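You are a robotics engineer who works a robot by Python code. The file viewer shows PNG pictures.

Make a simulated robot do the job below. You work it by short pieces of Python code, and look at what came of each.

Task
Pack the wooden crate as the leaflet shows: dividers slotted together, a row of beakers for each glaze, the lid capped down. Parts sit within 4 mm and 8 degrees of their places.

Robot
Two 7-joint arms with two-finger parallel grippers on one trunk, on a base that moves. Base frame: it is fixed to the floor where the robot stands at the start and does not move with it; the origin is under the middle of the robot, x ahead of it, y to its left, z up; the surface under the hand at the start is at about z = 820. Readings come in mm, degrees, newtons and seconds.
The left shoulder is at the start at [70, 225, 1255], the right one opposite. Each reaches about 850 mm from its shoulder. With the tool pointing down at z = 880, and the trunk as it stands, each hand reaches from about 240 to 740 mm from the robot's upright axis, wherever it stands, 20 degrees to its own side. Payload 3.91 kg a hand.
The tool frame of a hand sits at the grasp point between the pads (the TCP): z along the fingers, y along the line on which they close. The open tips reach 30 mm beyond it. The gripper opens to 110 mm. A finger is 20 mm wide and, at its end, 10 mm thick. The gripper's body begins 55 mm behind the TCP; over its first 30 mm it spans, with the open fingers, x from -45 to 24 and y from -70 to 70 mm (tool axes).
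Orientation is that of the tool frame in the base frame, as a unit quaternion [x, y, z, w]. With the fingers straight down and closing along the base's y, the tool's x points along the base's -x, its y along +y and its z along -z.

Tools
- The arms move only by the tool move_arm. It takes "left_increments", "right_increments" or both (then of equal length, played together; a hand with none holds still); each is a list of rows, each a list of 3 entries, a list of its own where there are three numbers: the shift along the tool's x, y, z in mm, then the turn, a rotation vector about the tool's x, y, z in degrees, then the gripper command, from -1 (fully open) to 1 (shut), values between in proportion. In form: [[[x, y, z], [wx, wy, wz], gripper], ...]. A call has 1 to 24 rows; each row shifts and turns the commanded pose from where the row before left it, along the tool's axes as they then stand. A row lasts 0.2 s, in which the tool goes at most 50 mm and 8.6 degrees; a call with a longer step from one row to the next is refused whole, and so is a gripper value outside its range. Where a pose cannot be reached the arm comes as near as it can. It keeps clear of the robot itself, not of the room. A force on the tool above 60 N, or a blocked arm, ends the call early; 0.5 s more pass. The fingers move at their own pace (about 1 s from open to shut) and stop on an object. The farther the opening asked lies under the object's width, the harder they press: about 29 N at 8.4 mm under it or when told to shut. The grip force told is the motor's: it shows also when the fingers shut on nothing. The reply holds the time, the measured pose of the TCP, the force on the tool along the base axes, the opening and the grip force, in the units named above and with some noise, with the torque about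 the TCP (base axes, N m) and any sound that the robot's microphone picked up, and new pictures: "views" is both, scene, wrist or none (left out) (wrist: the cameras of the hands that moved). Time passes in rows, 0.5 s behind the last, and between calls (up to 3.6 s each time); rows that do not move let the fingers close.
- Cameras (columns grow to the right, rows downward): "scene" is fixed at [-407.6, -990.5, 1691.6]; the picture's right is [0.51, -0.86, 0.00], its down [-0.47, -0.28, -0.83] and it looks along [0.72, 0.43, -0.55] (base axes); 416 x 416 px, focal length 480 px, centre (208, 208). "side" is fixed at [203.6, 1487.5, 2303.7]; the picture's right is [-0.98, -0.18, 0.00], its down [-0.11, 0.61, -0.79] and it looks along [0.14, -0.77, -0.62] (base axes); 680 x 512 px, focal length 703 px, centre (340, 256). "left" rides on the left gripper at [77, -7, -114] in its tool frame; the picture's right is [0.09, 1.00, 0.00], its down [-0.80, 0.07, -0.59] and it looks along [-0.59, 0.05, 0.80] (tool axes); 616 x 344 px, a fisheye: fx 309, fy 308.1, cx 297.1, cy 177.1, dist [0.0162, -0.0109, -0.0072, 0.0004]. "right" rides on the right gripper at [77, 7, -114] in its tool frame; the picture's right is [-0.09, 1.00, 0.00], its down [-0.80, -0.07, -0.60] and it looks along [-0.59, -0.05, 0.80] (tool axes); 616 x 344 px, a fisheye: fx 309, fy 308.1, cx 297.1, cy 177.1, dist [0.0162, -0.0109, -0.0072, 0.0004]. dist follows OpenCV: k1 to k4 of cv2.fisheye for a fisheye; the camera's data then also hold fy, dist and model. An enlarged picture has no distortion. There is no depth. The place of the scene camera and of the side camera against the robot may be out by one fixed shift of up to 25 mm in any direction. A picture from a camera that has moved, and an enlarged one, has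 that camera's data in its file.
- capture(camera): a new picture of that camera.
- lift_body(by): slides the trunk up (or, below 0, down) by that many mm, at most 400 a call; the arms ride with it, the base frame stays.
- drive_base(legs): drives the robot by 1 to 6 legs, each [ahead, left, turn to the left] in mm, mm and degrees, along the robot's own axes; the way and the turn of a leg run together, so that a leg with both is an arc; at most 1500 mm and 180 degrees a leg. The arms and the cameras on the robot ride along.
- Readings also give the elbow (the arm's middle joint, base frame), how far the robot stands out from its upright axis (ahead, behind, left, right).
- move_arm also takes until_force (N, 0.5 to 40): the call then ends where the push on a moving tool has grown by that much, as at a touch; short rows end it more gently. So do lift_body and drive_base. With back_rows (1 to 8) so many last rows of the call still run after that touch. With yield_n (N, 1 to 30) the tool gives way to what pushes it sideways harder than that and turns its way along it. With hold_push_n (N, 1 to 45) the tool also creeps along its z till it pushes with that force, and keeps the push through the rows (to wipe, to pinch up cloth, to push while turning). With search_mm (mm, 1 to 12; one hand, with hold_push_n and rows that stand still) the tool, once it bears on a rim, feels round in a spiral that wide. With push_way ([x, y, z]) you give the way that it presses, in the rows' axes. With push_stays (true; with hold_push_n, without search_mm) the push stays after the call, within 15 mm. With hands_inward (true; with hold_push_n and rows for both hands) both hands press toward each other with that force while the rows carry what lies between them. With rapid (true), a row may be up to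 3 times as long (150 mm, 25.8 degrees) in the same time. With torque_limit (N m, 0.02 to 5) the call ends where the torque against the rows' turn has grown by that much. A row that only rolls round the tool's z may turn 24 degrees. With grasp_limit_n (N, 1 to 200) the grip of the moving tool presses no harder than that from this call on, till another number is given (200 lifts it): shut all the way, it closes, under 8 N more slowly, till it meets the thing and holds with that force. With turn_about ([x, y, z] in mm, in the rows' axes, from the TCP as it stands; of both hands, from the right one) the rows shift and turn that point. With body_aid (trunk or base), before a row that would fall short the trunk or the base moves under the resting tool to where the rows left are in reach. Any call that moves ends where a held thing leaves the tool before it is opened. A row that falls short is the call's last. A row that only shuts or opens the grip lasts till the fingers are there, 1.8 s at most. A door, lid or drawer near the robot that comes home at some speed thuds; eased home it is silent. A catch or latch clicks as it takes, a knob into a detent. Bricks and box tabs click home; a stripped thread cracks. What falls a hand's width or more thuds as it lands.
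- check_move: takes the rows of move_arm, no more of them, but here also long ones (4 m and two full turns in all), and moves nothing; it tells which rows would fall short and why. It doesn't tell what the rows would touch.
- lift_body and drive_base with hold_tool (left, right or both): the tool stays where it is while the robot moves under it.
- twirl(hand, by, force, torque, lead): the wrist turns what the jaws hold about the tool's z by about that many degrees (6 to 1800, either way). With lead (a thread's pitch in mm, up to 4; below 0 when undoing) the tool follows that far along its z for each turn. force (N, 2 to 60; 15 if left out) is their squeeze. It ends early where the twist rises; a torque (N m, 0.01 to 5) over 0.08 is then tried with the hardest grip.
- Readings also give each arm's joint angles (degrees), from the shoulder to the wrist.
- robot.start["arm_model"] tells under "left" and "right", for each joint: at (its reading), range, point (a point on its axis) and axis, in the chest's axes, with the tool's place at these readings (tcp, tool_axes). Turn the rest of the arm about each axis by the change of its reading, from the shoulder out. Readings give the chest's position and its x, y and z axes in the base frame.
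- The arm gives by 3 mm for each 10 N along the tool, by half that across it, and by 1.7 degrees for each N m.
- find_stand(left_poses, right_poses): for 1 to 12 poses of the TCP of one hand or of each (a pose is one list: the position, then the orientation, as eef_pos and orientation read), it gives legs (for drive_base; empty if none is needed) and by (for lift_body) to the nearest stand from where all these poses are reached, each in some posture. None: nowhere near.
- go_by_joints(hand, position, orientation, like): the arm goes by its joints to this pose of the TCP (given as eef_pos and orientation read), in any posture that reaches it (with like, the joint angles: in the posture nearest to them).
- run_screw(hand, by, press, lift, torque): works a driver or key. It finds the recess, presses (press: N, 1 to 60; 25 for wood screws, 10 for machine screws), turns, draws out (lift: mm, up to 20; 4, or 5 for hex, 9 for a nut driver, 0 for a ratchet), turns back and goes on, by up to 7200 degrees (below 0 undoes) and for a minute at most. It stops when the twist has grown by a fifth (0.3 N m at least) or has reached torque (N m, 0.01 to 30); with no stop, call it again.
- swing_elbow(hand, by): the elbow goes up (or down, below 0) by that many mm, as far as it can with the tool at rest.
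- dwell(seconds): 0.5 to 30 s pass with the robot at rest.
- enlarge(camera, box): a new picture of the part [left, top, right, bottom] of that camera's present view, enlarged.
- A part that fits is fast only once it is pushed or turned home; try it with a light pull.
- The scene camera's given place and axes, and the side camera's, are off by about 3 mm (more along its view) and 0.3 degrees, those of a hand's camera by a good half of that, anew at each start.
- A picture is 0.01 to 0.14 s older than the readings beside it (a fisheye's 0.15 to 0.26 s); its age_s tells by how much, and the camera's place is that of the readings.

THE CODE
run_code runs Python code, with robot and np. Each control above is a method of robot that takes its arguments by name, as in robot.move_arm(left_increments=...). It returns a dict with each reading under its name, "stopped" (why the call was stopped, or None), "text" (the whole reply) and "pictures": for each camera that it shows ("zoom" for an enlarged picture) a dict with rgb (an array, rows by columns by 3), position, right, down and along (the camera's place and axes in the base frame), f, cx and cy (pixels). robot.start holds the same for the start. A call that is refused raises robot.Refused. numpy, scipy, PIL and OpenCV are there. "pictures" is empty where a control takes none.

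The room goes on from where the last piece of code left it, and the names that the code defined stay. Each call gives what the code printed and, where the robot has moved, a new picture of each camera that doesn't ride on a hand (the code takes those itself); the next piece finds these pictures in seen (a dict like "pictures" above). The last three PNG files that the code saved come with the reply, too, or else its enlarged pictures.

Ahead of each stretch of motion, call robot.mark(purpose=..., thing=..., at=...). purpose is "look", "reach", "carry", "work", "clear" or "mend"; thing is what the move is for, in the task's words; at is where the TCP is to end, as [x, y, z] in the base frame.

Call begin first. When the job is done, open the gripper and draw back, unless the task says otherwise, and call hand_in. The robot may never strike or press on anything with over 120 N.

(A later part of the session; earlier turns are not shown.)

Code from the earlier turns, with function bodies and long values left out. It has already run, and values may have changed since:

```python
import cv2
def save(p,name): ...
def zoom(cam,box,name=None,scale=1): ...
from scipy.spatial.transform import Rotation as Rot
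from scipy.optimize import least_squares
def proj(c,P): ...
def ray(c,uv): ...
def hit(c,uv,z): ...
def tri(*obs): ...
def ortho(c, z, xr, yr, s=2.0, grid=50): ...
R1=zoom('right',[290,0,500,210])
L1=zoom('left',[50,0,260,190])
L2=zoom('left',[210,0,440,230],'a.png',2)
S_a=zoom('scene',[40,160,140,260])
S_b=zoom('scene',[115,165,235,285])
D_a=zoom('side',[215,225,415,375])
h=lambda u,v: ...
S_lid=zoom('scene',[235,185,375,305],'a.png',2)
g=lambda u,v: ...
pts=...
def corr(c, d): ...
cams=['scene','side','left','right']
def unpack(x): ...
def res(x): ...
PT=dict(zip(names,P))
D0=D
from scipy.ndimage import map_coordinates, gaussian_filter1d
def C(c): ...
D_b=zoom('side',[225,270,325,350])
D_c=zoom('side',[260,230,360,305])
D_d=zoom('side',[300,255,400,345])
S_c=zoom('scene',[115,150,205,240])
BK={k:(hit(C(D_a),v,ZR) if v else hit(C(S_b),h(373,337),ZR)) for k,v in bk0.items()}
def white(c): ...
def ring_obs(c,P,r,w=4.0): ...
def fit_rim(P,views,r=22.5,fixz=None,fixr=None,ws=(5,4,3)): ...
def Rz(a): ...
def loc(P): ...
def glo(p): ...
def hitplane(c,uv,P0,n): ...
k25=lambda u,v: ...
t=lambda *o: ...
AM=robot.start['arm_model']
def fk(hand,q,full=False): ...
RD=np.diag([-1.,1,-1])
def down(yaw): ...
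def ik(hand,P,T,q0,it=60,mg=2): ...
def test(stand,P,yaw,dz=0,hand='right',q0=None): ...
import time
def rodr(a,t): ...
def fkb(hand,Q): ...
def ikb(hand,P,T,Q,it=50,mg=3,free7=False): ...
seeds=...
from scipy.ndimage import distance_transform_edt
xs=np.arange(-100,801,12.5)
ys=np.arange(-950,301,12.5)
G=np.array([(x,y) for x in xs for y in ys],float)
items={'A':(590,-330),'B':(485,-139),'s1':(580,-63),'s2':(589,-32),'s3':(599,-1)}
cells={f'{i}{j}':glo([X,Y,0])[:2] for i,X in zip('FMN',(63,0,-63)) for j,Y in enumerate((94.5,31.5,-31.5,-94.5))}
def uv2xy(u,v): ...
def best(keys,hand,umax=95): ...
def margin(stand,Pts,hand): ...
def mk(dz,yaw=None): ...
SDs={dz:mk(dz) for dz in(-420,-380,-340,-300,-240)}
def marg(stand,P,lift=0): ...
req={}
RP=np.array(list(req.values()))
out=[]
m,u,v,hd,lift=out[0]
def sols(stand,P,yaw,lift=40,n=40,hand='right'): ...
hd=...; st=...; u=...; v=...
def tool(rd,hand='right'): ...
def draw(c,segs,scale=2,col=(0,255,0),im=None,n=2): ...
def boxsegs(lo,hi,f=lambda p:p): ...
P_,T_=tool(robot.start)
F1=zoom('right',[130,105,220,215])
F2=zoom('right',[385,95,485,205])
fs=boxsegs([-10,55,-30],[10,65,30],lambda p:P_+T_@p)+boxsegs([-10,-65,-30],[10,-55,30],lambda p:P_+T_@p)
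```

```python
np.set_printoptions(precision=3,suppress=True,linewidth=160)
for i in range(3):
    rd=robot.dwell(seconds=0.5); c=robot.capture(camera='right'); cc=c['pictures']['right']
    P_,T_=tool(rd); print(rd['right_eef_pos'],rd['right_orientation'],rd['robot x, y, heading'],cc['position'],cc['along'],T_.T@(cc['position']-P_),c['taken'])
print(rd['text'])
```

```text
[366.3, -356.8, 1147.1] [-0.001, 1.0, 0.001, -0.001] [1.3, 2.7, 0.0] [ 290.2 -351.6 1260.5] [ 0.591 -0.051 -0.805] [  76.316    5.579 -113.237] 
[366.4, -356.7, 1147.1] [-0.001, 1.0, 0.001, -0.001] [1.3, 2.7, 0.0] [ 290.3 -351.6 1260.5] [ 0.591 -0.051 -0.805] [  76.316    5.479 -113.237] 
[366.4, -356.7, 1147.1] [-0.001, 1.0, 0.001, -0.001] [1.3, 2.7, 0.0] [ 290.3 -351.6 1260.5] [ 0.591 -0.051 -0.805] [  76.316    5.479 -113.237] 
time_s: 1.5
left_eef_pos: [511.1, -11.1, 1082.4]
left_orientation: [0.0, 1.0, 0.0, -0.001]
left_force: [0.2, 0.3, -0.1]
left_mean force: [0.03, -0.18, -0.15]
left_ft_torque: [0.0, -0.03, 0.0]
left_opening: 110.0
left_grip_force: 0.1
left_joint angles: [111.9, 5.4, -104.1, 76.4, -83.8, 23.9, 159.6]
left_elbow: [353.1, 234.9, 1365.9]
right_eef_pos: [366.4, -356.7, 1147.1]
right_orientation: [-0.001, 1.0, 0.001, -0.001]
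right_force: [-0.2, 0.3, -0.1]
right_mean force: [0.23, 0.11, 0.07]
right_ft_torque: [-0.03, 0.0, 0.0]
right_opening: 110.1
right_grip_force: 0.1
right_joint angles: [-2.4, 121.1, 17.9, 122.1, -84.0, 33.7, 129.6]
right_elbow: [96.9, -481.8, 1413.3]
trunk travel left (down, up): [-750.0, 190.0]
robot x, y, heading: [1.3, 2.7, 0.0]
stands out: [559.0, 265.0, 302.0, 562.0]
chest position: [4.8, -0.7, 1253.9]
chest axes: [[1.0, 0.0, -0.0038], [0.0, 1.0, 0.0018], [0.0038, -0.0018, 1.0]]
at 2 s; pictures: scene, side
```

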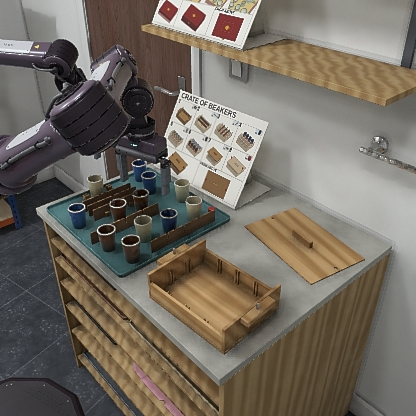

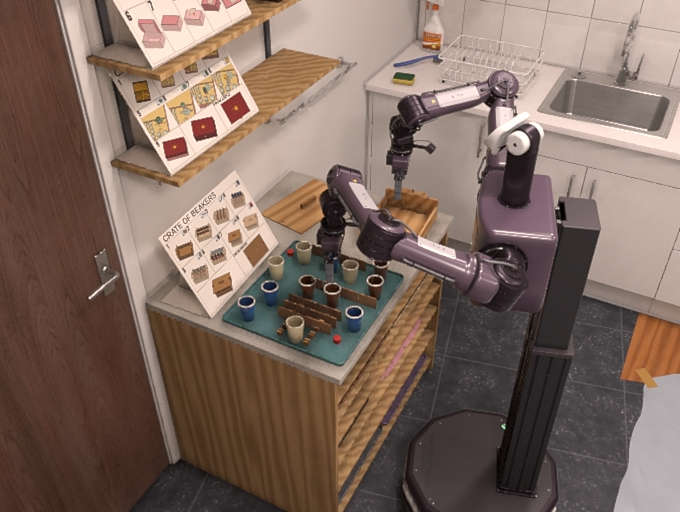

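```python
S0=dict(seen['scene']);S0['cam']='scene'; Dd0=dict(seen['side']);Dd0['cam']='side'
def uvz(P): return np.round(np.asarray(P)@Rz(-17.8),1)
for nm_,a,b in [('shelf front-left top',(140,27),(179,177)),('shelf front-right top',(413,96),(339,55)),('leaflet top right',(269,123),(235,170)),('leaflet top left',(181,90),(158,238)),('leaflet bottom right',(234,209),(279,243))]:
    P,e=tri((C(S0),a),(C(Dd0),b)); print(nm_,P,e,uvz(P))
zoom('side',[100,30,360,225],'a.png',1.5)
zoom('scene',[130,0,416,150],'b.png',2)
```

```text
shelf front-left top [ 901.396   42.248 1332.155] [8.94 8.94] [ 845.3  315.8 1332.2]
shelf front-right top [ 650.209 -855.595 1330.772] [7.09 7.09] [ 880.6 -615.9 1330.8]
leaflet top right [ 921.151 -423.611 1081.56 ] [0.11 0.11] [1006.6 -121.7 1081.6]
leaflet top left [1029.029  -18.254 1083.543] [0.3 0.3] [ 985.3  297.2 1083.5]
leaflet bottom right [ 774.974 -384.576  825.605] [0.3 0.3] [ 855.4 -129.3  825.6]
at 2 s; pictures: a.png, b.png
```

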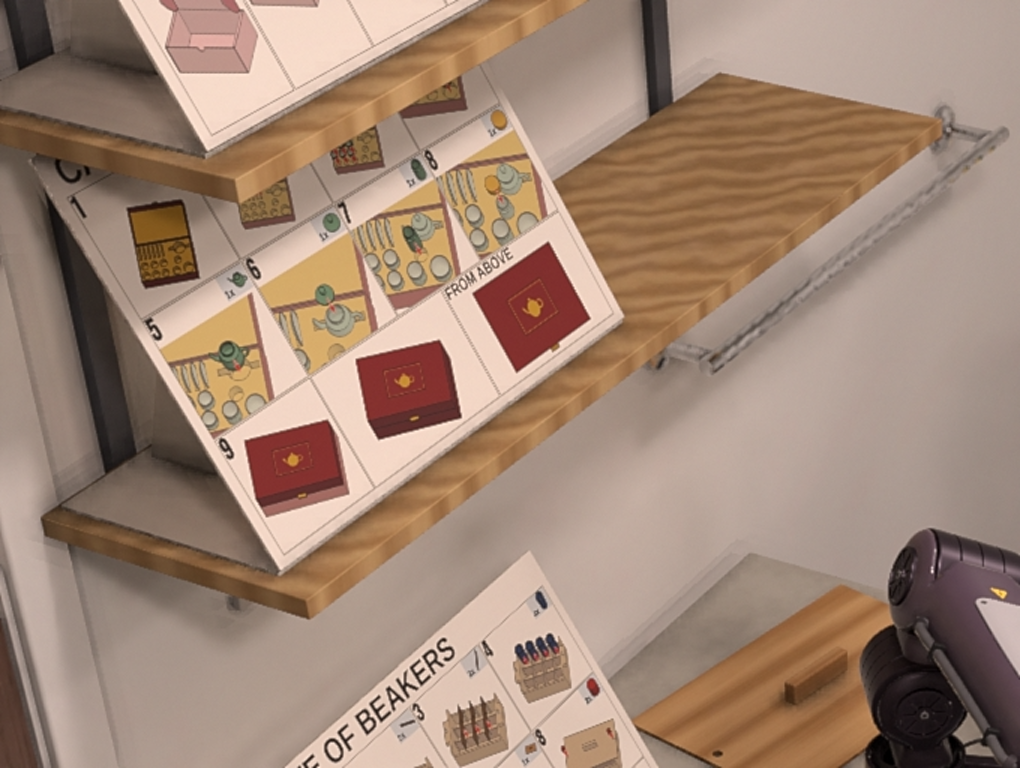

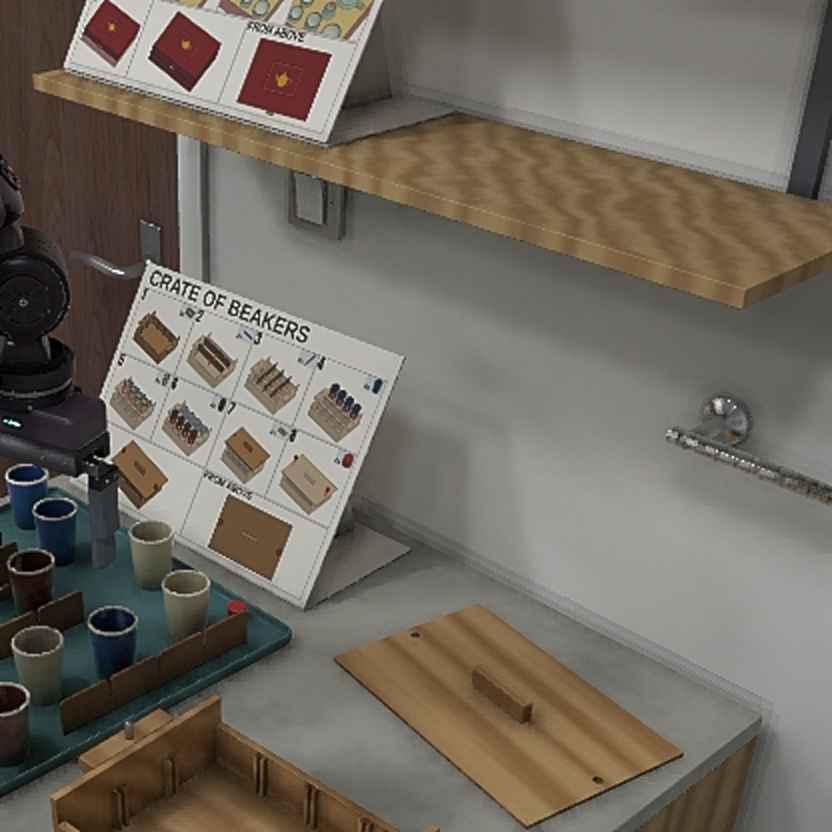

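```python
ST={'rd':rd}
def leg_to(x,y,hd):
    x0,y0,h0=ST['rd']['robot x, y, heading']; t=hd-h0
    d=Rz(-(h0+t/2))@[x-x0,y-y0,0]; k=1 if abs(t)<1e-3 else np.radians(t/2)/np.sin(np.radians(t/2))
    return [float(d[0]*k),float(d[1]*k),float(t)]
def yaw_of(T): return np.degrees(np.arctan2(-T[1,0],-T[0,0]))
def show(rd,hand='right'):
    P,T=tool(rd,hand)
    print('t',rd['time_s'],'pos',P,'yaw %.2f'%yaw_of(T),'tilt',np.degrees(T[:2,2]).round(2),'F',rd[hand+'_force'],'open',rd[hand+'_opening'],'grip',rd[hand+'_grip_force'],'q',rd[hand+'_joint angles'],'chest z',rd['chest position'][2],'stop',rd['stopped'])
    for ln in rd['text'].split('\n'):
        if not ln.startswith(('time_s','left_','right_','trunk travel','robot x','stands out','chest ')): print('   >',ln)
robot.mark(purpose='reach',thing='long divider',at=[531,-163,1187])
rd=ST['rd']=robot.drive_base(legs=[leg_to(98,110,12)]); show(rd); print(rd['robot x, y, heading'])
rd=ST['rd']=robot.lift_body(by=40); show(rd); show(rd,'left'); print(rd['robot x, y, heading'])
c=robot.capture(camera='right')['pictures']['right']; save(cv2.resize(c['rgb'],None,fx=2,fy=2,interpolation=cv2.INTER_CUBIC),'a.png')
```

```text
t 3.5 pos [ 532.4 -165.8 1146.8] yaw 11.93 tilt [-0.13  0.1 ] F [-0.1, -0.9, 0.0] open 110.1 grip 0.1 q [-2.3, 121.0, 17.8, 122.1, -84.1, 33.7, 129.5] chest z 1254.5 stop None
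[98.0, 107.4, 12.2]
t 4.6 pos [ 532.8 -166.7 1185.2] yaw 11.82 tilt [-0.13  0.1 ] F [-1.0, 0.2, 0.2] open 110.1 grip 0.1 q [-2.6, 121.1, 17.9, 122.0, -83.9, 33.5, 129.6] chest z 1296.1 stop None
t 4.6 pos [ 602.8  201.  1120.4] yaw 11.82 tilt [-0.24  0.09] F [0.4, -1.0, -0.3] open 110.0 grip 0.1 q [111.6, 5.4, -103.9, 76.1, -83.9, 23.6, 159.4] chest z 1296.1 stop None
[97.8, 107.3, 12.1]
at 5 s; pictures: scene, side, a.png
```

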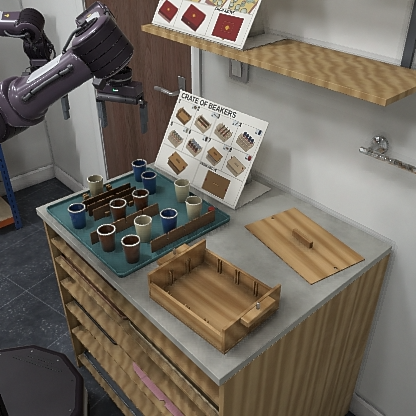

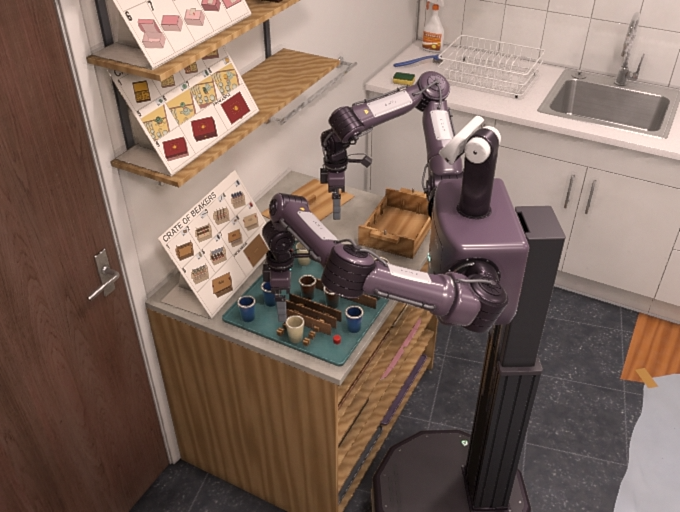

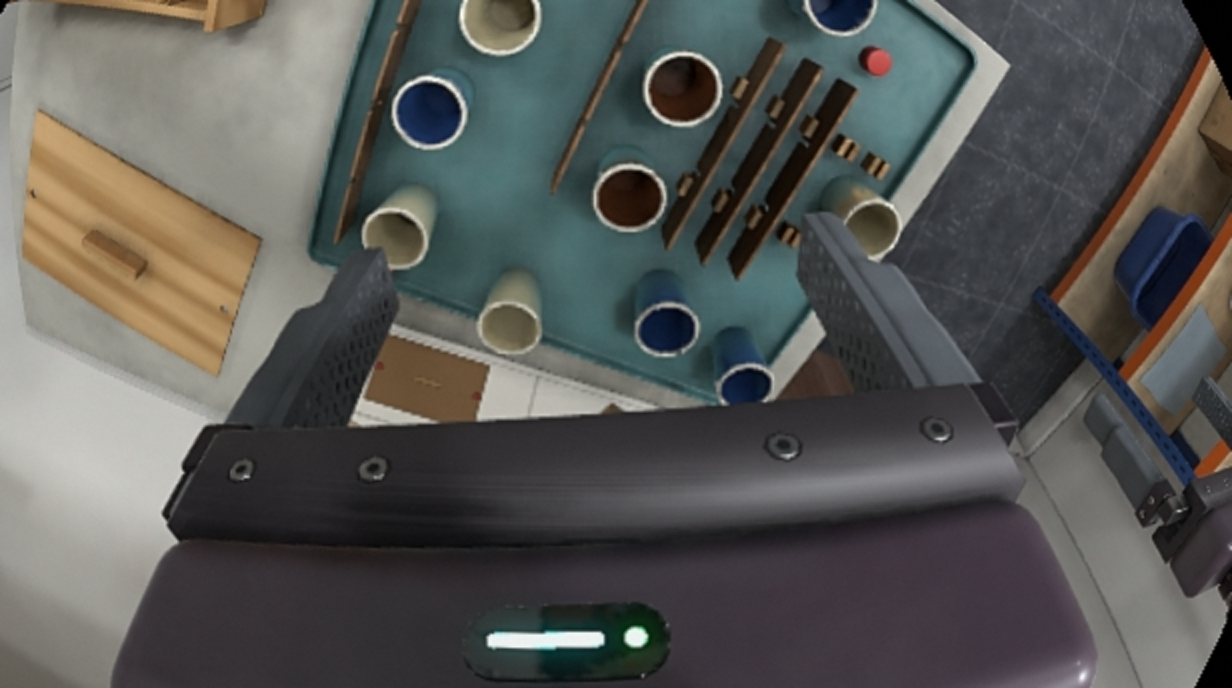

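```python
def Z(cam,box,name=None,scale=2):
    z=zoom(cam,box,name,scale); z['cam']=cam; return z
CAL=[D_b,D_c,D_d,S_a,S_b,S_c,L1,L2,R1]
CAL+=[Z('right',[160,0,330,190]),Z('right',[290,0,470,200]),Z('scene',[70,150,160,240]),Z('scene',[115,165,215,265])]
R_lid=Z('right',[5,45,140,195])
# ---------- motion helper
from scipy.interpolate import CubicSpline
def dense(wps,rad=40,n=12):
    """wps: list of (x,y,z,yaw); corners rounded"""
    W=np.array(wps,float); out=[W[0]]
    rads=rad if np.ndim(rad) else [rad]*len(W)
    for i in range(1,len(W)-1):
        a,b,c=W[i-1],W[i],W[i+1]; la=np.linalg.norm((b-a)[:3]); lc=np.linalg.norm((c-b)[:3]); r=rads[i-1] if np.ndim(rad) else rad
        fa=min(r/max(la,1e-6),0.5 if i>1 else 1); fc=min(r/max(lc,1e-6),0.5 if i<len(W)-2 else 1)
        p0=b+(a-b)*fa; p2=b+(c-b)*fc
        out+=list(np.linspace(out[-1],p0,n)[1:])
        for t in np.linspace(0,1,n)[1:]: out.append((1-t)**2*p0+2*t*(1-t)*b+t*t*p2)
    out+=list(np.linspace(out[-1],W[-1],n)[1:]); return np.array(out)
def sample(Dn,v=44,w=8.0,ramp=2.0,N=None):
    d=np.diff(Dn,axis=0); cost=np.maximum(np.linalg.norm(d[:,:3],axis=1)/v,np.abs(d[:,3])/w)+1e-9
    s=np.r_[0,np.cumsum(cost)]; L=s[-1]
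    if N is None: N=max(2,int(np.ceil(L+ramp if L>ramp else 2*np.sqrt(L*ramp))))
    r=min(ramp,N/2); vel=np.minimum(1,np.minimum((np.arange(N)+.5)/r,(N-np.arange(N)-.5)/r)); si=np.cumsum(vel)/vel.sum()*L
    return np.stack([np.interp(si,s,Dn[:,k]) for k in range(4)],1)
CMD={}
def cur(hand):
    return CMD[hand] if hand in CMD else tool(ST['rd'],hand)
GR={'left':-1.0,'right':-1.0}
def gval(op): return float(np.clip(1-op/55,-1,1))
def torows(hand,S,grips,Tfix=None):
    P,T=cur(hand); rows=[]; T0=T; Rfix=T0@down(yaw_of(T0)).T  # remove any tilt over the first rows
    rv=Rot.from_matrix(Rfix).as_rotvec(); n=len(S)
    for i,(s,gv) in enumerate(zip(S,grips)):
        Tn=Rot.from_rotvec(rv*max(0,1-(i+1)/min(n,4))).as_matrix()@down(s[3]); Pn=s[:3]
        rows.append([(T.T@(Pn-P)).round(3).tolist(),np.degrees(Rot.from_matrix(T.T@Tn).as_rotvec()).round(4).tolist(),float(gv)]); P,T=Pn,Tn
    return rows,(P.copy(),T)
YAW={'right':11.8,'left':11.8}
def here(hand='right'):
    P,T=cur(hand); y=yaw_of(T); y+=360*np.round((YAW[hand]-y)/360); return np.r_[P,y]
def plan(wps,hand='right',op=None,op_from=0,rad=40,v=44,w=8.0,N=None,ramp=2.0):
    S=sample(dense([here(hand)]+[list(x) for x in wps],rad),v,w,ramp,N)
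    gs=[GR[hand] if (op is None or i<op_from) else gval(op) for i in range(len(S))]
    rows,end=torows(hand,S,gs); return dict(hand=hand,rows=rows,end=end,S=S,g=gs[-1])
def chk(*pls):
    r=robot.check_move(**{p['hand']+'_increments':p['rows'] for p in pls}); print(len(pls[0]['rows']),'rows;',r['text']); return r
def run(*pls,quiet=False,**kw):
    rd=robot.move_arm(**{p['hand']+'_increments':p['rows'] for p in pls},**kw); ST['rd']=rd
    for p in pls:
        hd=p['hand']; GR[hd]=p['g']; YAW[hd]=p['S'][-1][3]; CMD.pop(hd,None)
        if not quiet or rd['stopped']: show(rd,hd); print('    err',(tool(rd,hd)[0]-p['end'][0]).round(2),'yaw err %.2f'%((yaw_of(tool(rd,hd)[1])-p['S'][-1][3]+180)%360-180))
    return rd
dA=PT['Afar']-PT['Anear']; yawA=np.degrees(np.arctan2(dA[1],dA[0])); mA=(PT['Afar']+PT['Anear'])/2; eA=Rz(yawA)[:,0]
gA=mA+12*eA; print(yawA,mA,gA)
pr=plan([(gA[0],gA[1],1020,yawA),(gA[0],gA[1],945,yawA)],op=16,rad=60)
pk=Rz(12.1)@[430,250,0]+[98,107,1140]; print(pk)
pl=plan([(*pk,11.8)],hand='left',N=len(pr['rows']))
chk(pr,pl); print(pr['S'].round(1), pl['rows'][3])
```

```text
-17.51195059401007 [ 571.983 -324.428  863.841] [ 583.427 -328.039  863.841]
[ 466.042  441.582 1140.   ]
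9 rows; every row is in reach
[[ 535.1 -174.1 1177.6   10.5]
 [ 542.1 -196.5 1154.7    6.4]
 [ 551.5 -226.2 1124.3    1. ]
 [ 560.8 -256.  1093.8   -4.4]
 [ 570.1 -285.7 1063.3   -9.8]
 [ 578.2 -311.4 1029.2  -14.5]
 [ 582.6 -325.5  988.4  -17. ]
 [ 583.4 -328.   955.9  -17.5]
 [ 583.4 -328.   945.   -17.5]] [[12.089, 37.642, -2.766], [0.0344, -0.054, 0.0028], -1.0]
at 5 s; pictures: scene, side, 056_zoom.png, 057_zoom.png, 058_zoom.png
```

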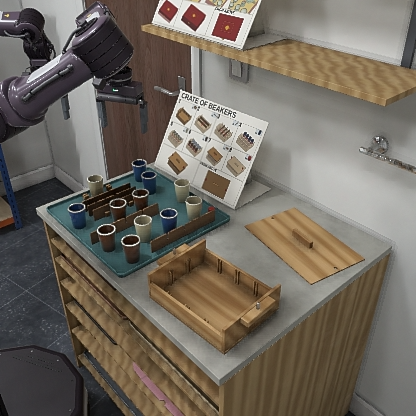

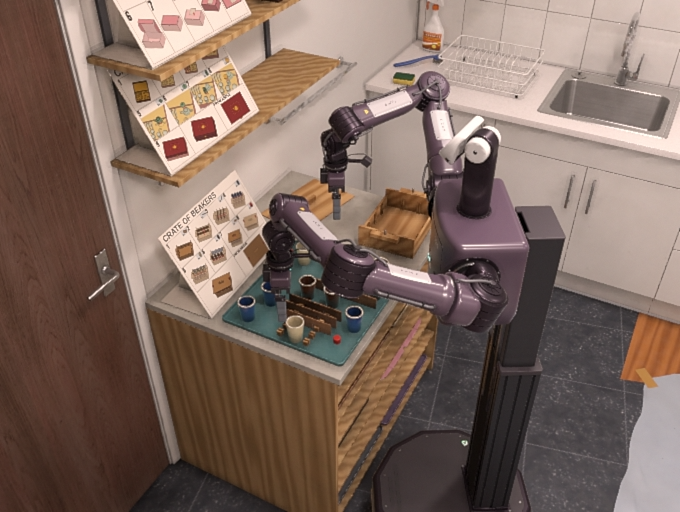

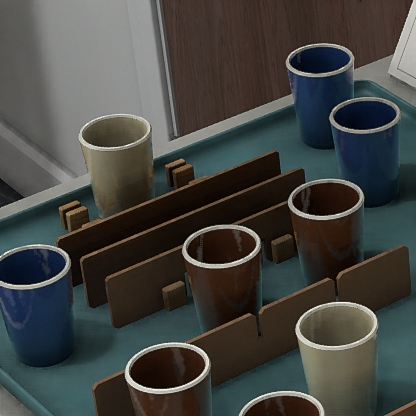

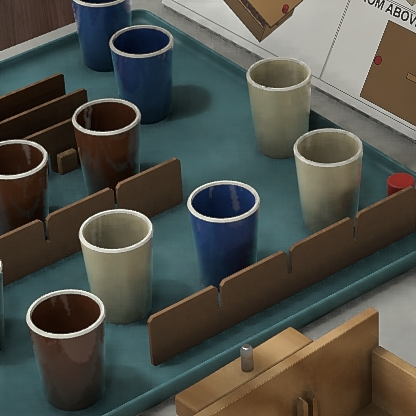

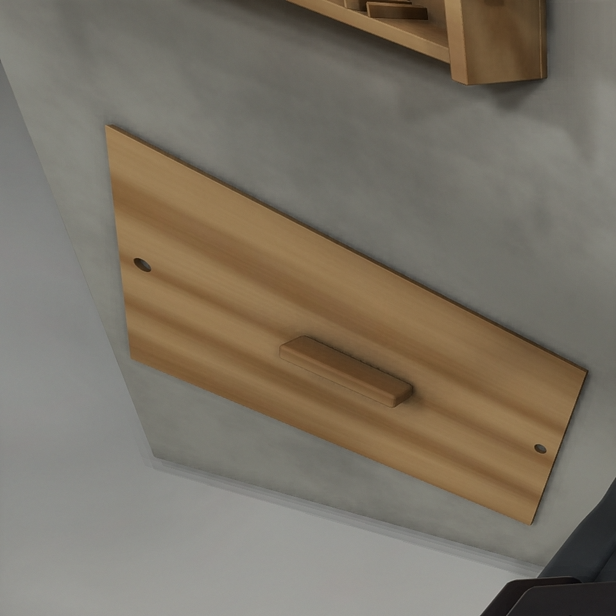

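```python
robot.mark(purpose='reach',thing='long divider',at=[float(gA[0]),float(gA[1]),875])
rd=run(pr,pl)
c=robot.capture(camera='right')['pictures']['right']; save(cv2.resize(c['rgb'],None,fx=2,fy=2,interpolation=cv2.INTER_CUBIC),'a.png')
HA=Z('right',[190,0,430,230],'b.png'); HA2=Z('right',[380,0,616,220],'c.png')
```

```text
t 7.6 pos [ 583.3 -327.   945.3] yaw -17.49 tilt [-0.02 -0.11] F [0.4, -0.3, -0.6] open 15.9 grip 0.1 q [-31.2, 109.8, -2.7, 95.4, -53.2, 13.5, 134.4] chest z 1294.4 stop None
   > left joints allow a turn about the tool's z of: [320.0, -20.0]
   > right joints allow a turn about the tool's z of: [40.0, -330.0]
    err [-0.13  1.04  0.3 ] yaw err 0.02
t 7.6 pos [ 462.8  441.2 1141.9] yaw 11.71 tilt [0.1  0.13] F [-0.8, -0.9, 0.4] open 110.0 grip 0.0 q [141.0, 51.0, -130.5, 117.6, -78.1, 27.1, 148.3] chest z 1294.4 stop None
   > left joints allow a turn about the tool's z of: [320.0, -20.0]
   > right joints allow a turn about the tool's z of: [40.0, -330.0]
    err [-3.24 -0.38  1.9 ] yaw err -0.09
at 8 s; pictures: scene, side, a.png, b.png, c.png
```

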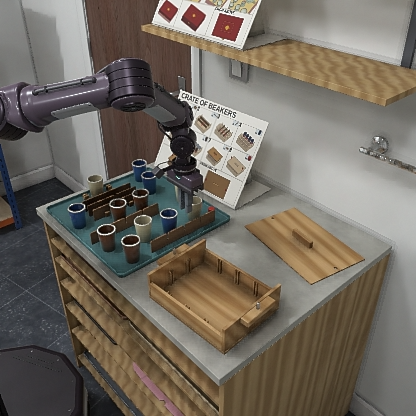

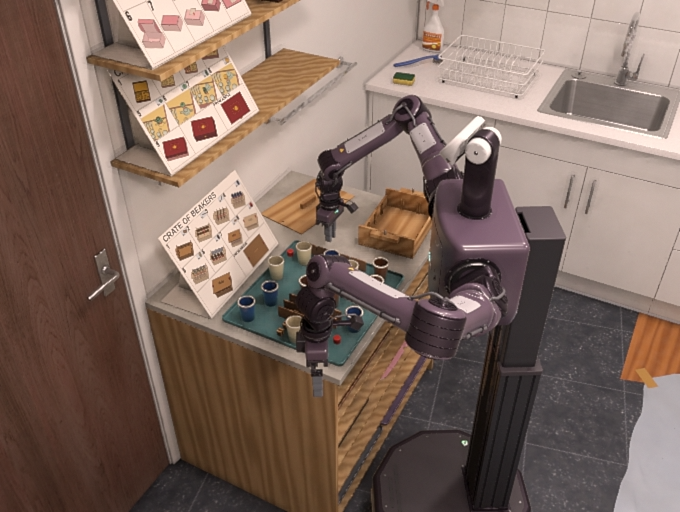

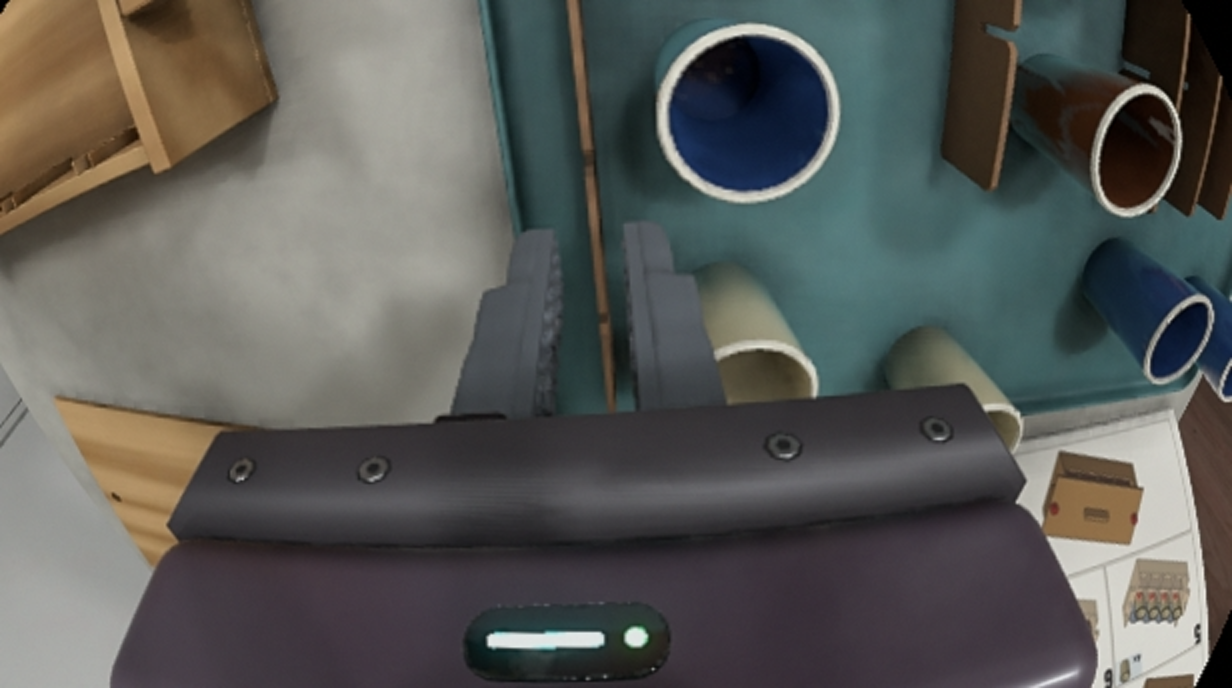

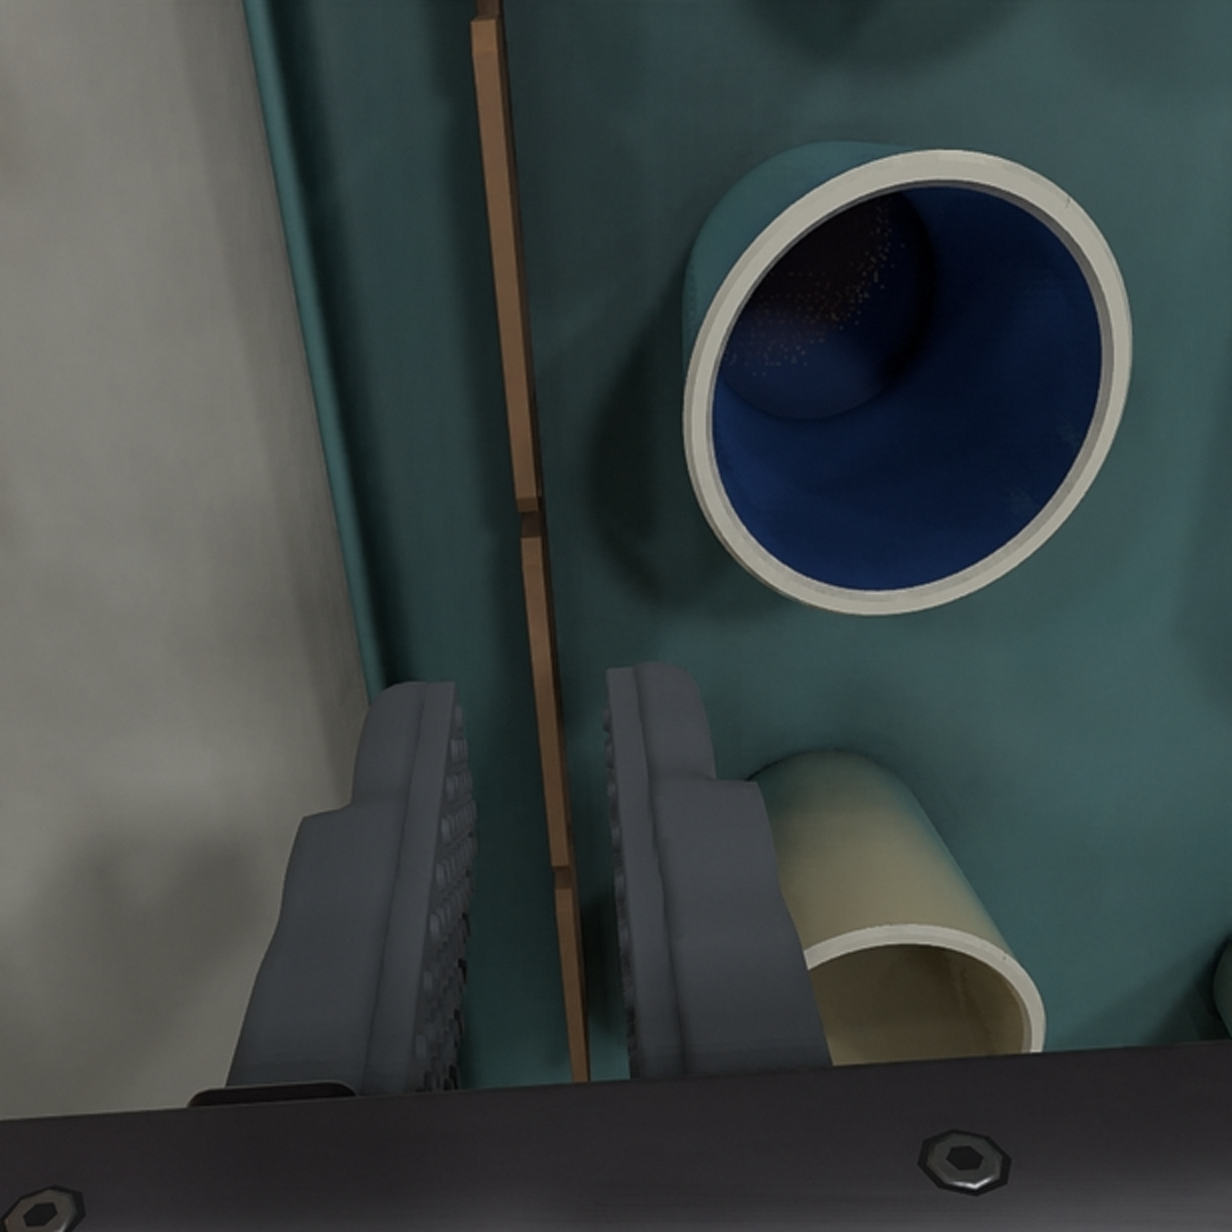

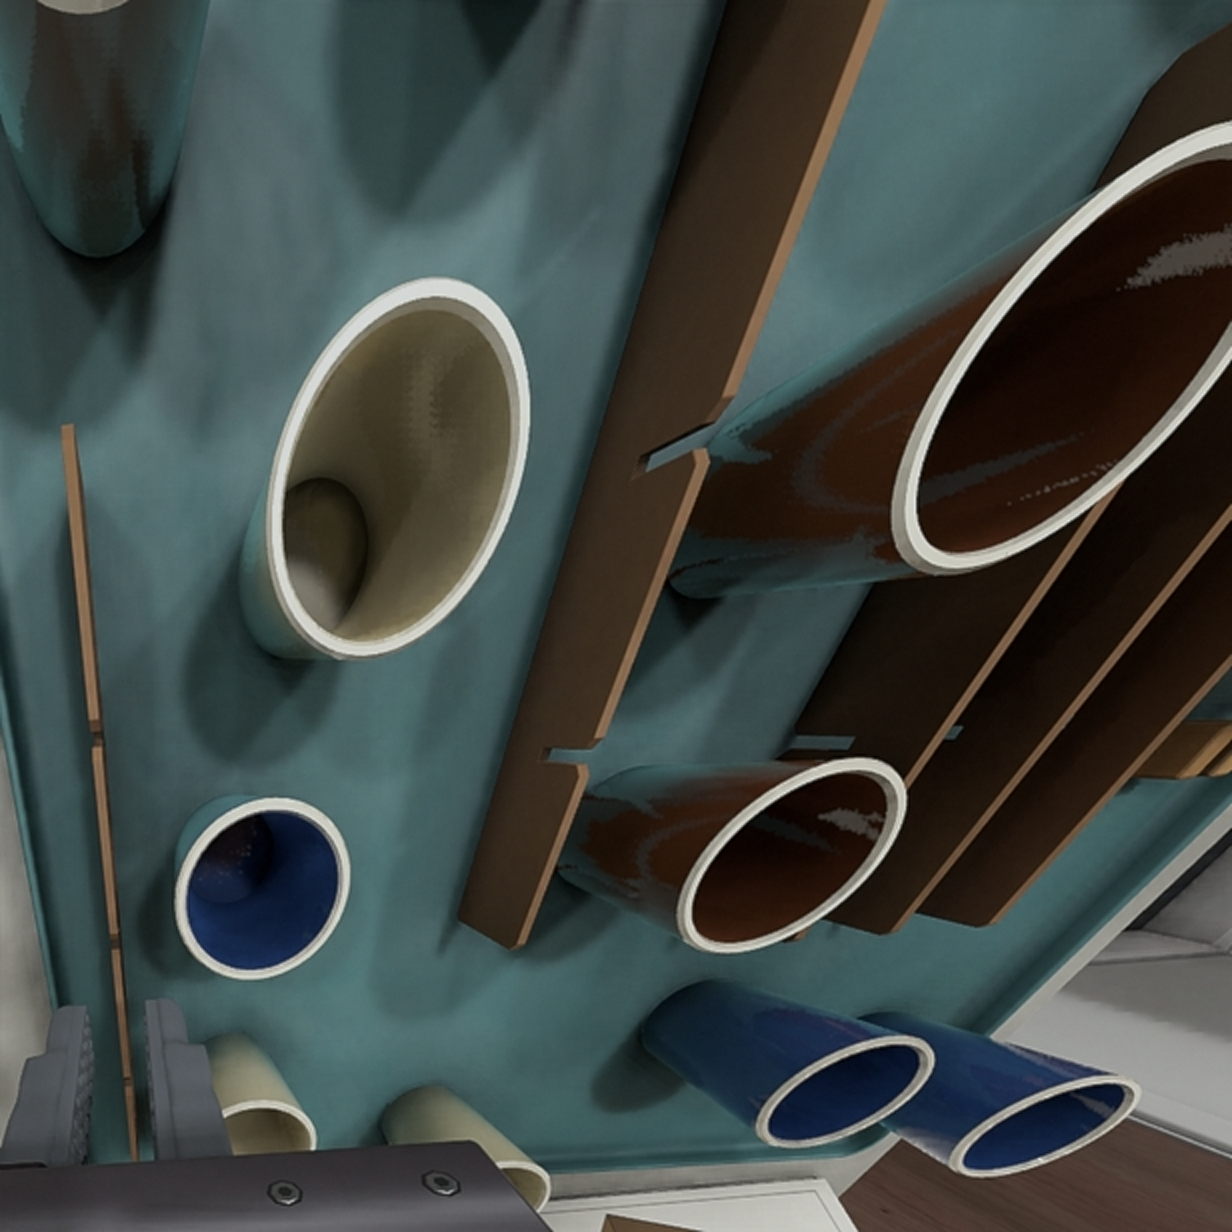

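```python
CAL+=[HA,HA2]
def camR(c): return np.stack([c['right'],c['down'],c['along']],1)
def corr2(c,d):
    o=dict(c); Rc=camR(c); o['position']=np.asarray(c['position'])+Rc@d[:3]
    Rn=Rc@Rot.from_rotvec(np.radians(d[3:6])).as_matrix(); o['right'],o['down'],o['along']=Rn.T; return o
# start values in camera frames
ref={'scene':S_a,'side':D_a,'left':L1,'right':R1}
E={k:np.r_[camR(ref[k]).T@D0[k][:3],camR(ref[k]).T@D0[k][3:]] for k in cams}
def C(c): return corr2(c,E[c['cam']])
for c in (F1,F2): c['cam']='right'
R_lid['cam']='right'
pts['lidNL'].append((R_lid,(586,371))); pts['lidNR'].append((R_lid,(106,125))); pts['lidFR'].append((R_lid,(130,355))); pts['holeL'].append((R_lid,(540,449)))
pts['holeR']=[(R_lid,(142,264.5)),(S_lid,h(597,553))]
pts['lidFL']=[(R_lid,(530,523)),(S_lid,h(356,193))]
for k in ('Anear','An1','An3','Afar','Bn1','Bn2','Bn3'): pts.pop(k,None)
TOOLOBS=[] # (picture, tool pose, uv, tool point, sigma xyz)
T0=tool(robot.start); TA=tool(ST['rd'])
TOOLOBS+=[(HA,TA,h(455,682),[10,-7.95,30]),(HA,TA,h(607,668),[10,7.95,30]),(F1,T0,h(846,251),[10,-55,30]),(F2,T0,h(183,216),[10,55,30]),(F1,T0,h(949,577),[-10,-55,30]),(F2,T0,h(143,549),[-10,55,30])]
def bundle(verbose=True):
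    global E,PT
    names=list(pts); bn=[k for k in BK]
    robs=[]
    for c in CAL:
        for i,k in enumerate(bn):
            if k in c.get('gone',()): continue
            if (BK[k]-c['position'])@c['along']<30: continue
            o=ring_obs(C(c),BK[k],24.5,3.5)
            if len(o)>=20: robs.append((c,i,np.c_[(o[:,0]-c['cx'])/c['f'],(o[:,1]-c['cy'])/c['f'],np.ones(len(o))]))
    P0=np.array([PT[n] if n in PT else tri(*[(C(c),u) for c,u in pts[n]])[0] for n in names]); B0=np.array([BK[k][:2] for k in bn])
    sh0=np.array([17,4.6,1.7])
    x0=np.r_[sh0,np.concatenate([E[k] for k in cams]),892.3,24.5,0,0,0,B0.ravel(),P0.ravel()]
    def un(x): return x[:3],{cams[i]:x[3+6*i:9+6*i] for i in range(4)},x[27],x[28],x[29:32],x[32:32+B0.size].reshape(-1,2),x[32+B0.size:].reshape(-1,3)
    def f(x):
        sh,Ee,zr,rr,fo,B,P=un(x); out=[sh/15,fo/0.6]
        for k in cams:
            fx=k in('scene','side')
            out.append((Ee[k][:3]-(camR(ref[k]).T@sh if fx else 0))/(2.5 if fx else 1.5)); out.append(Ee[k][3:]/(0.25 if fx else 0.15))
        cc={}
        def K(c):
            if id(c) not in cc: cc[id(c)]=corr2(c,Ee[c['cam']])
            return cc[id(c)]
        for n,p in zip(names,P):
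            for c,uv in pts[n]: out.append((proj(K(c),p)-uv)/0.9)
        for c,(Pt,Tt),uv,q in TOOLOBS:
            q=np.array(q,float); q=q+[np.sign(q[0])*fo[0],np.sign(q[1])*fo[1],fo[2]]; p=Pt+Tt@q
            out.append((proj(K(c),p)-uv)/(0.3*c['f']/np.linalg.norm(p-c['position'])))
        for c,i,nn in robs:
            k=K(c); d=nn@camR(k).T; q=k['position']+d*((zr-k['position'][2])/d[:,2])[:,None]
            out.append((np.hypot(q[:,0]-B[i,0],q[:,1]-B[i,1])-rr)/1.0)
        return np.concatenate(out)
    s=least_squares(f,x0,loss='soft_l1',f_scale=0.7,x_scale='jac',max_nfev=25)
    sh,E,zr,rr,fo,B,P=un(s.x); PT.update(dict(zip(names,P)))
    for k,b in zip(bn,B): BK[k]=np.r_[b,zr]
    cov=np.linalg.pinv(s.jac.T@s.jac); sd=np.sqrt(np.diag(cov))
    if verbose:
        print('shift',sh,'rim z',zr,'r',rr,'finger',fo,'rings',len(robs)); 
        for i,k in enumerate(cams): print(k,E[k],sd[3+6*i:9+6*i])
        print('tool obs',[np.round(proj(C(c),Pt+Tt@np.array(q))-uv,1).tolist() for c,(Pt,Tt),uv,q in TOOLOBS])
        print('cam in tool',TA[1].T@(C(HA)['position']-TA[0]))
t0=time.time(); bundle(); bundle(); print(time.time()-t0)
for k in BK: print(k,BK[k])
for k in PT: print(k,PT[k])
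```

```text
shift [19.709  8.159  1.65 ] rim z 889.5901318373442 r 24.55000227095566 finger [ 0.003 -0.574 -0.226] rings 87
scene [  3.152 -12.128  19.038  -0.001  -0.116   0.108] [1.08  1.159 1.164 0.028 0.036 0.028]
side [-20.412  -0.147  -5.555  -0.134   0.019  -0.014] [2.019 2.02  1.693 0.041 0.052 0.028]
left [ 0.737  0.667  1.259  0.026  0.12  -0.057] [0.687 0.767 1.314 0.089 0.068 0.049]
right [ 3.029 -0.149  5.84  -0.285  0.09  -0.074] [0.634 0.543 1.22  0.048 0.037 0.04 ]
tool obs [[-13.2, 1.7], [-19.5, 3.1], [-32.3, -9.3], [3.8, -11.3], [-24.9, -1.3], [0.3, -1.8]]
cam in tool [  74.724   10.306 -109.362]
shift [19.466  8.432  1.552] rim z 889.4189774325421 r 24.560817500849875 finger [ 0.    -0.302 -0.27 ] rings 88
scene [  2.803 -12.237  19.895   0.002  -0.104   0.098] [1.042 1.129 1.145 0.028 0.035 0.027]
side [-19.991   0.177  -5.604  -0.132   0.     -0.014] [1.997 2.014 1.639 0.04  0.051 0.028]
left [ 0.953  0.697  1.569  0.013  0.124 -0.076] [0.651 0.766 1.306 0.088 0.068 0.049]
right [ 3.604 -0.26   6.177 -0.318  0.056 -0.11 ] [0.559 0.559 1.196 0.039 0.034 0.038]
tool obs [[-15.4, 1.4], [-21.5, 2.9], [-38.3, -10.0], [0.5, -11.7], [-30.3, -1.8], [-2.8, -1.8]]
cam in tool [  74.562   10.869 -109.026]
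16.148881435394287
b1 [779.693   1.211 889.419]
b2 [728.542 -79.654 889.419]
b3 [453.621 -11.164 889.419]
b4 [ 570.931 -270.415  889.419]
c1 [ 741.777 -205.291  889.419]
c2 [ 669.789 -296.981  889.419]
c3 [ 502.006 -226.571  889.419]
c4 [616.239  61.298 889.419]
w1 [ 620.555 -126.839  889.419]
w2 [ 536.95  -103.694  889.419]
w3 [ 412.711 -164.473  889.419]
w4 [ 408.239 -256.382  889.419]
pinL [ 412.639 -399.02   915.469]
pinR [ 346.219 -674.01   914.544]
NR [ 251.367 -640.155  897.033]
FR [ 446.539 -687.706  896.572]
FL [ 508.481 -432.173  896.337]
NL [ 313.168 -385.051  897.044]
cntNR [ 189.459 -662.607  813.841]
lidNL [ 716.006 -452.511  819.142]
lidNR [ 571.422 -726.723  818.648]
lidFR [ 746.41  -820.562  819.   ]
holeL [ 798.235 -511.738  819.958]
Anear [ 456.659 -288.04   864.125]
An1 [ 511.828 -305.298  863.311]
An3 [ 630.681 -342.799  864.401]
Afar [ 687.307 -360.816  863.557]
Bnear [ 402.089 -109.883  861.627]
Bn1 [ 453.71  -129.497  863.839]
Bn2 [ 512.808 -147.8    864.818]
Bn3 [ 572.234 -167.179  865.02 ]
cap1 [494.02   52.468 837.309]
cap2 [ 725.823 -327.628  837.528]
s1n [496.856 -33.823 861.212]
s2n [506.786  -2.331 861.182]
s3n [516.472  29.047 861.798]
s1f [669.836 -87.734 861.398]
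s2f [680.088 -56.527 860.752]
s3f [689.637 -25.279 861.087]
holeR [ 665.982 -761.322  819.716]
lidFL [ 893.965 -547.892  817.434]
at 8 s; pictures: none, as the robot has not moved
```

```python
def pkey(c): return c['cam']+'_%d_%d_%d'%tuple(np.round(np.asarray(c['position']))) if c['cam'] in('left','right') else None
EP={}
def C(c,E_=None,EP_=None):
    E_=E if E_ is None else E_; EP_=EP if EP_ is None else EP_
    o=corr2(c,E_[c['cam']]); k=pkey(c)
    return corr(o,EP_[k]) if k in EP_ else o
def bundle(sp=3.0,sr=0.3,verbose=True):
    global E,PT,EP
    names=list(pts); bn=[k for k in BK]
    robs=[]
    for c in CAL:
        for i,k in enumerate(bn):
            if k in c.get('gone',()): continue
            if (BK[k]-c['position'])@c['along']<30: continue
            o=ring_obs(C(c),BK[k],24.5,3.5)
            if len(o)>=20: o=o[::2]; robs.append((c,i,np.c_[(o[:,0]-c['cx'])/c['f'],(o[:,1]-c['cy'])/c['f'],np.ones(len(o))]))
    pk=sorted({pkey(c) for c in CAL+[c for n in pts for c,u in pts[n]]}-{None})
    P0=np.array([PT[n] if n in PT else tri(*[(C(c),u) for c,u in pts[n]])[0] for n in names]); B0=np.array([BK[k][:2] for k in bn])
    x0=np.r_[[17,4.6,1.7],np.concatenate([E[k] for k in cams]),BK[bn[0]][2],24.5,0,0,0,B0.ravel(),P0.ravel(),np.concatenate([EP.get(k,np.zeros(6)) for k in pk])]
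    n1=32+B0.size; n2=n1+P0.size
    def un(x): return x[:3],{cams[i]:x[3+6*i:9+6*i] for i in range(4)},x[27],x[28],x[29:32],x[32:n1].reshape(-1,2),x[n1:n2].reshape(-1,3),dict(zip(pk,x[n2:].reshape(-1,6)))
    def f(x):
        sh,Ee,zr,rr,fo,B,P,Ep=un(x); pri=[sh/15,fo/0.5]; out=[]
        for k in cams:
            fx=k in('scene','side')
            pri.append((Ee[k][:3]-(camR(ref[k]).T@sh if fx else 0))/(2.5 if fx else 1.5)); pri.append(Ee[k][3:]/(0.25 if fx else 0.15))
        for k in pk: pri.append(Ep[k]/([sp]*3+[sr]*3))
        cc={}
        def K(c):
            if id(c) not in cc: cc[id(c)]=C(c,Ee,Ep)
            return cc[id(c)]
        for n,p in zip(names,P):
            for c,uv in pts[n]: out.append((proj(K(c),p)-uv)/0.9)
        for c,(Pt,Tt),uv,q in TOOLOBS:
            q=np.array(q,float); q=q+[np.sign(q[0])*fo[0],np.sign(q[1])*fo[1],fo[2]]; p=Pt+Tt@q
            k=corr2(c,Ee[c['cam']]) if c['cam']=='right' else K(c)
            pri.append((proj(k,p)-uv)/(0.3*c['f']/np.linalg.norm(p-c['position'])))
        for c,i,nn in robs:
            k=K(c); d=nn@camR(k).T; q=k['position']+d*((zr-k['position'][2])/d[:,2])[:,None]
            out.append((np.hypot(q[:,0]-B[i,0],q[:,1]-B[i,1])-rr)/1.0)
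        o=np.concatenate(out); o=np.sign(o)*np.sqrt(2*.5*(np.sqrt(1+o*o/.5)-1))
        return np.r_[np.concatenate(pri),o]
    s=least_squares(f,x0,x_scale='jac',max_nfev=15)
    sh,E,zr,rr,fo,B,P,EP=un(s.x); PT.update(dict(zip(names,P)))
    for k,b in zip(bn,B): BK[k]=np.r_[b,zr]
    cov=np.linalg.pinv(s.jac.T@s.jac); sd=np.sqrt(np.diag(cov))
    if verbose:
        print('cost',s.cost,'shift',sh,'rim z',zr,'r',rr,'finger',fo,'rings',len(robs)); 
        for i,k in enumerate(cams): print(k,E[k],sd[3+6*i:9+6*i])
        for i,k in enumerate(pk): print(k,EP[k],sd[n2+6*i:n2+6*i+6])
        print('tool obs',[np.round(proj(corr2(c,E[c['cam']]),Pt+Tt@np.array(q))-uv,1).tolist() for c,(Pt,Tt),uv,q in TOOLOBS])
        print('cam in tool',TA[1].T@(corr2(HA,E['right'])['position']-TA[0]))
bundle(verbose=False); bundle()
```

```text
cost 148.8024740038225 shift [16.053  7.047  6.391] rim z 894.2507249787012 r 24.580700042829694 finger [0.245 0.884 0.089] rings 87
scene [  2.535 -16.113  11.137  -0.086  -0.049   0.146] [2.283 1.819 2.604 0.033 0.072 0.046]
side [-16.672  -1.811  -6.839  -0.052   0.01    0.06 ] [2.836 2.358 3.447 0.043 0.063 0.058]
left [-0.084  0.206 -0.808  0.008 -0.008 -0.016] [1.382 1.384 1.383 0.137 0.135 0.135]
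right [ 0.636  1.096 -1.102 -0.132  0.186 -0.07 ] [0.357 0.443 0.741 0.116 0.11  0.09 ]
left_435_-19_1195 [-1.214 -0.449  3.092 -0.064  0.025  0.034] [1.906 1.886 1.902 0.151 0.167 0.15 ]
right_291_-352_1260 [ 0.311  0.781 -0.881 -0.175 -0.153 -0.116] [1.692 1.648 1.59  0.128 0.153 0.112]
right_457_-177_1300 [-1.224  0.468 -0.556 -0.123 -0.216 -0.09 ] [1.659 1.589 1.601 0.116 0.148 0.11 ]
right_511_-296_1059 [ 1.488 -1.082 -1.902 -0.274 -0.063 -0.069] [1.611 1.6   1.604 0.158 0.147 0.118]
tool obs [[-1.8, 4.1], [-11.1, 5.7], [13.6, -4.9], [-0.3, -2.7], [15.1, -3.9], [-2.5, -1.2]]
cam in tool [  78.056    8.191 -115.677]
at 8 s; pictures: none, as the robot has not moved
```

```python
for c,(P_,T_) in ((F1,T0),(HA,TA)): print(T_.T@(c['position']-P_), (T_.T@camR(c)).round(4).tolist())
cl=robot.capture(camera='left')['pictures']['left']; P_,T_=tool(ST['rd'],'left'); print(T_.T@(cl['position']-P_))
print(ST['rd']['right_eef_pos'],ST['rd']['right_orientation'],HA['position'])
SF=Z('scene',[160,170,220,230]); DF=Z('side',[295,205,365,258])
fs=boxsegs([-10,7.95,-30],[10,17.95,30],lambda p:TA[0]+TA[1]@p)+boxsegs([-10,-17.95,-30],[10,-7.95,30],lambda p:TA[0]+TA[1]@p)
save(draw(C(SF),fs,2.5),'a.png'); save(draw(C(DF),fs,1.6),'b.png')
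```

```text
[  76.416    5.579 -113.237] [[-0.0895, -0.8, -0.5934], [0.9959, -0.0711, -0.0543], [0.0012, -0.5958, 0.8031]]
[  78.335    7.579 -114.139] [[-0.0877, -0.8002, -0.5932], [0.9961, -0.071, -0.0515], [-0.0009, -0.5955, 0.8033]]
[  77.715   -5.909 -112.481]
[583.3, -327.0, 945.3] [0.152, 0.988, -0.001, 0.0] [ 510.9 -296.  1059.4]
at 8 s; pictures: a.png, b.png
```

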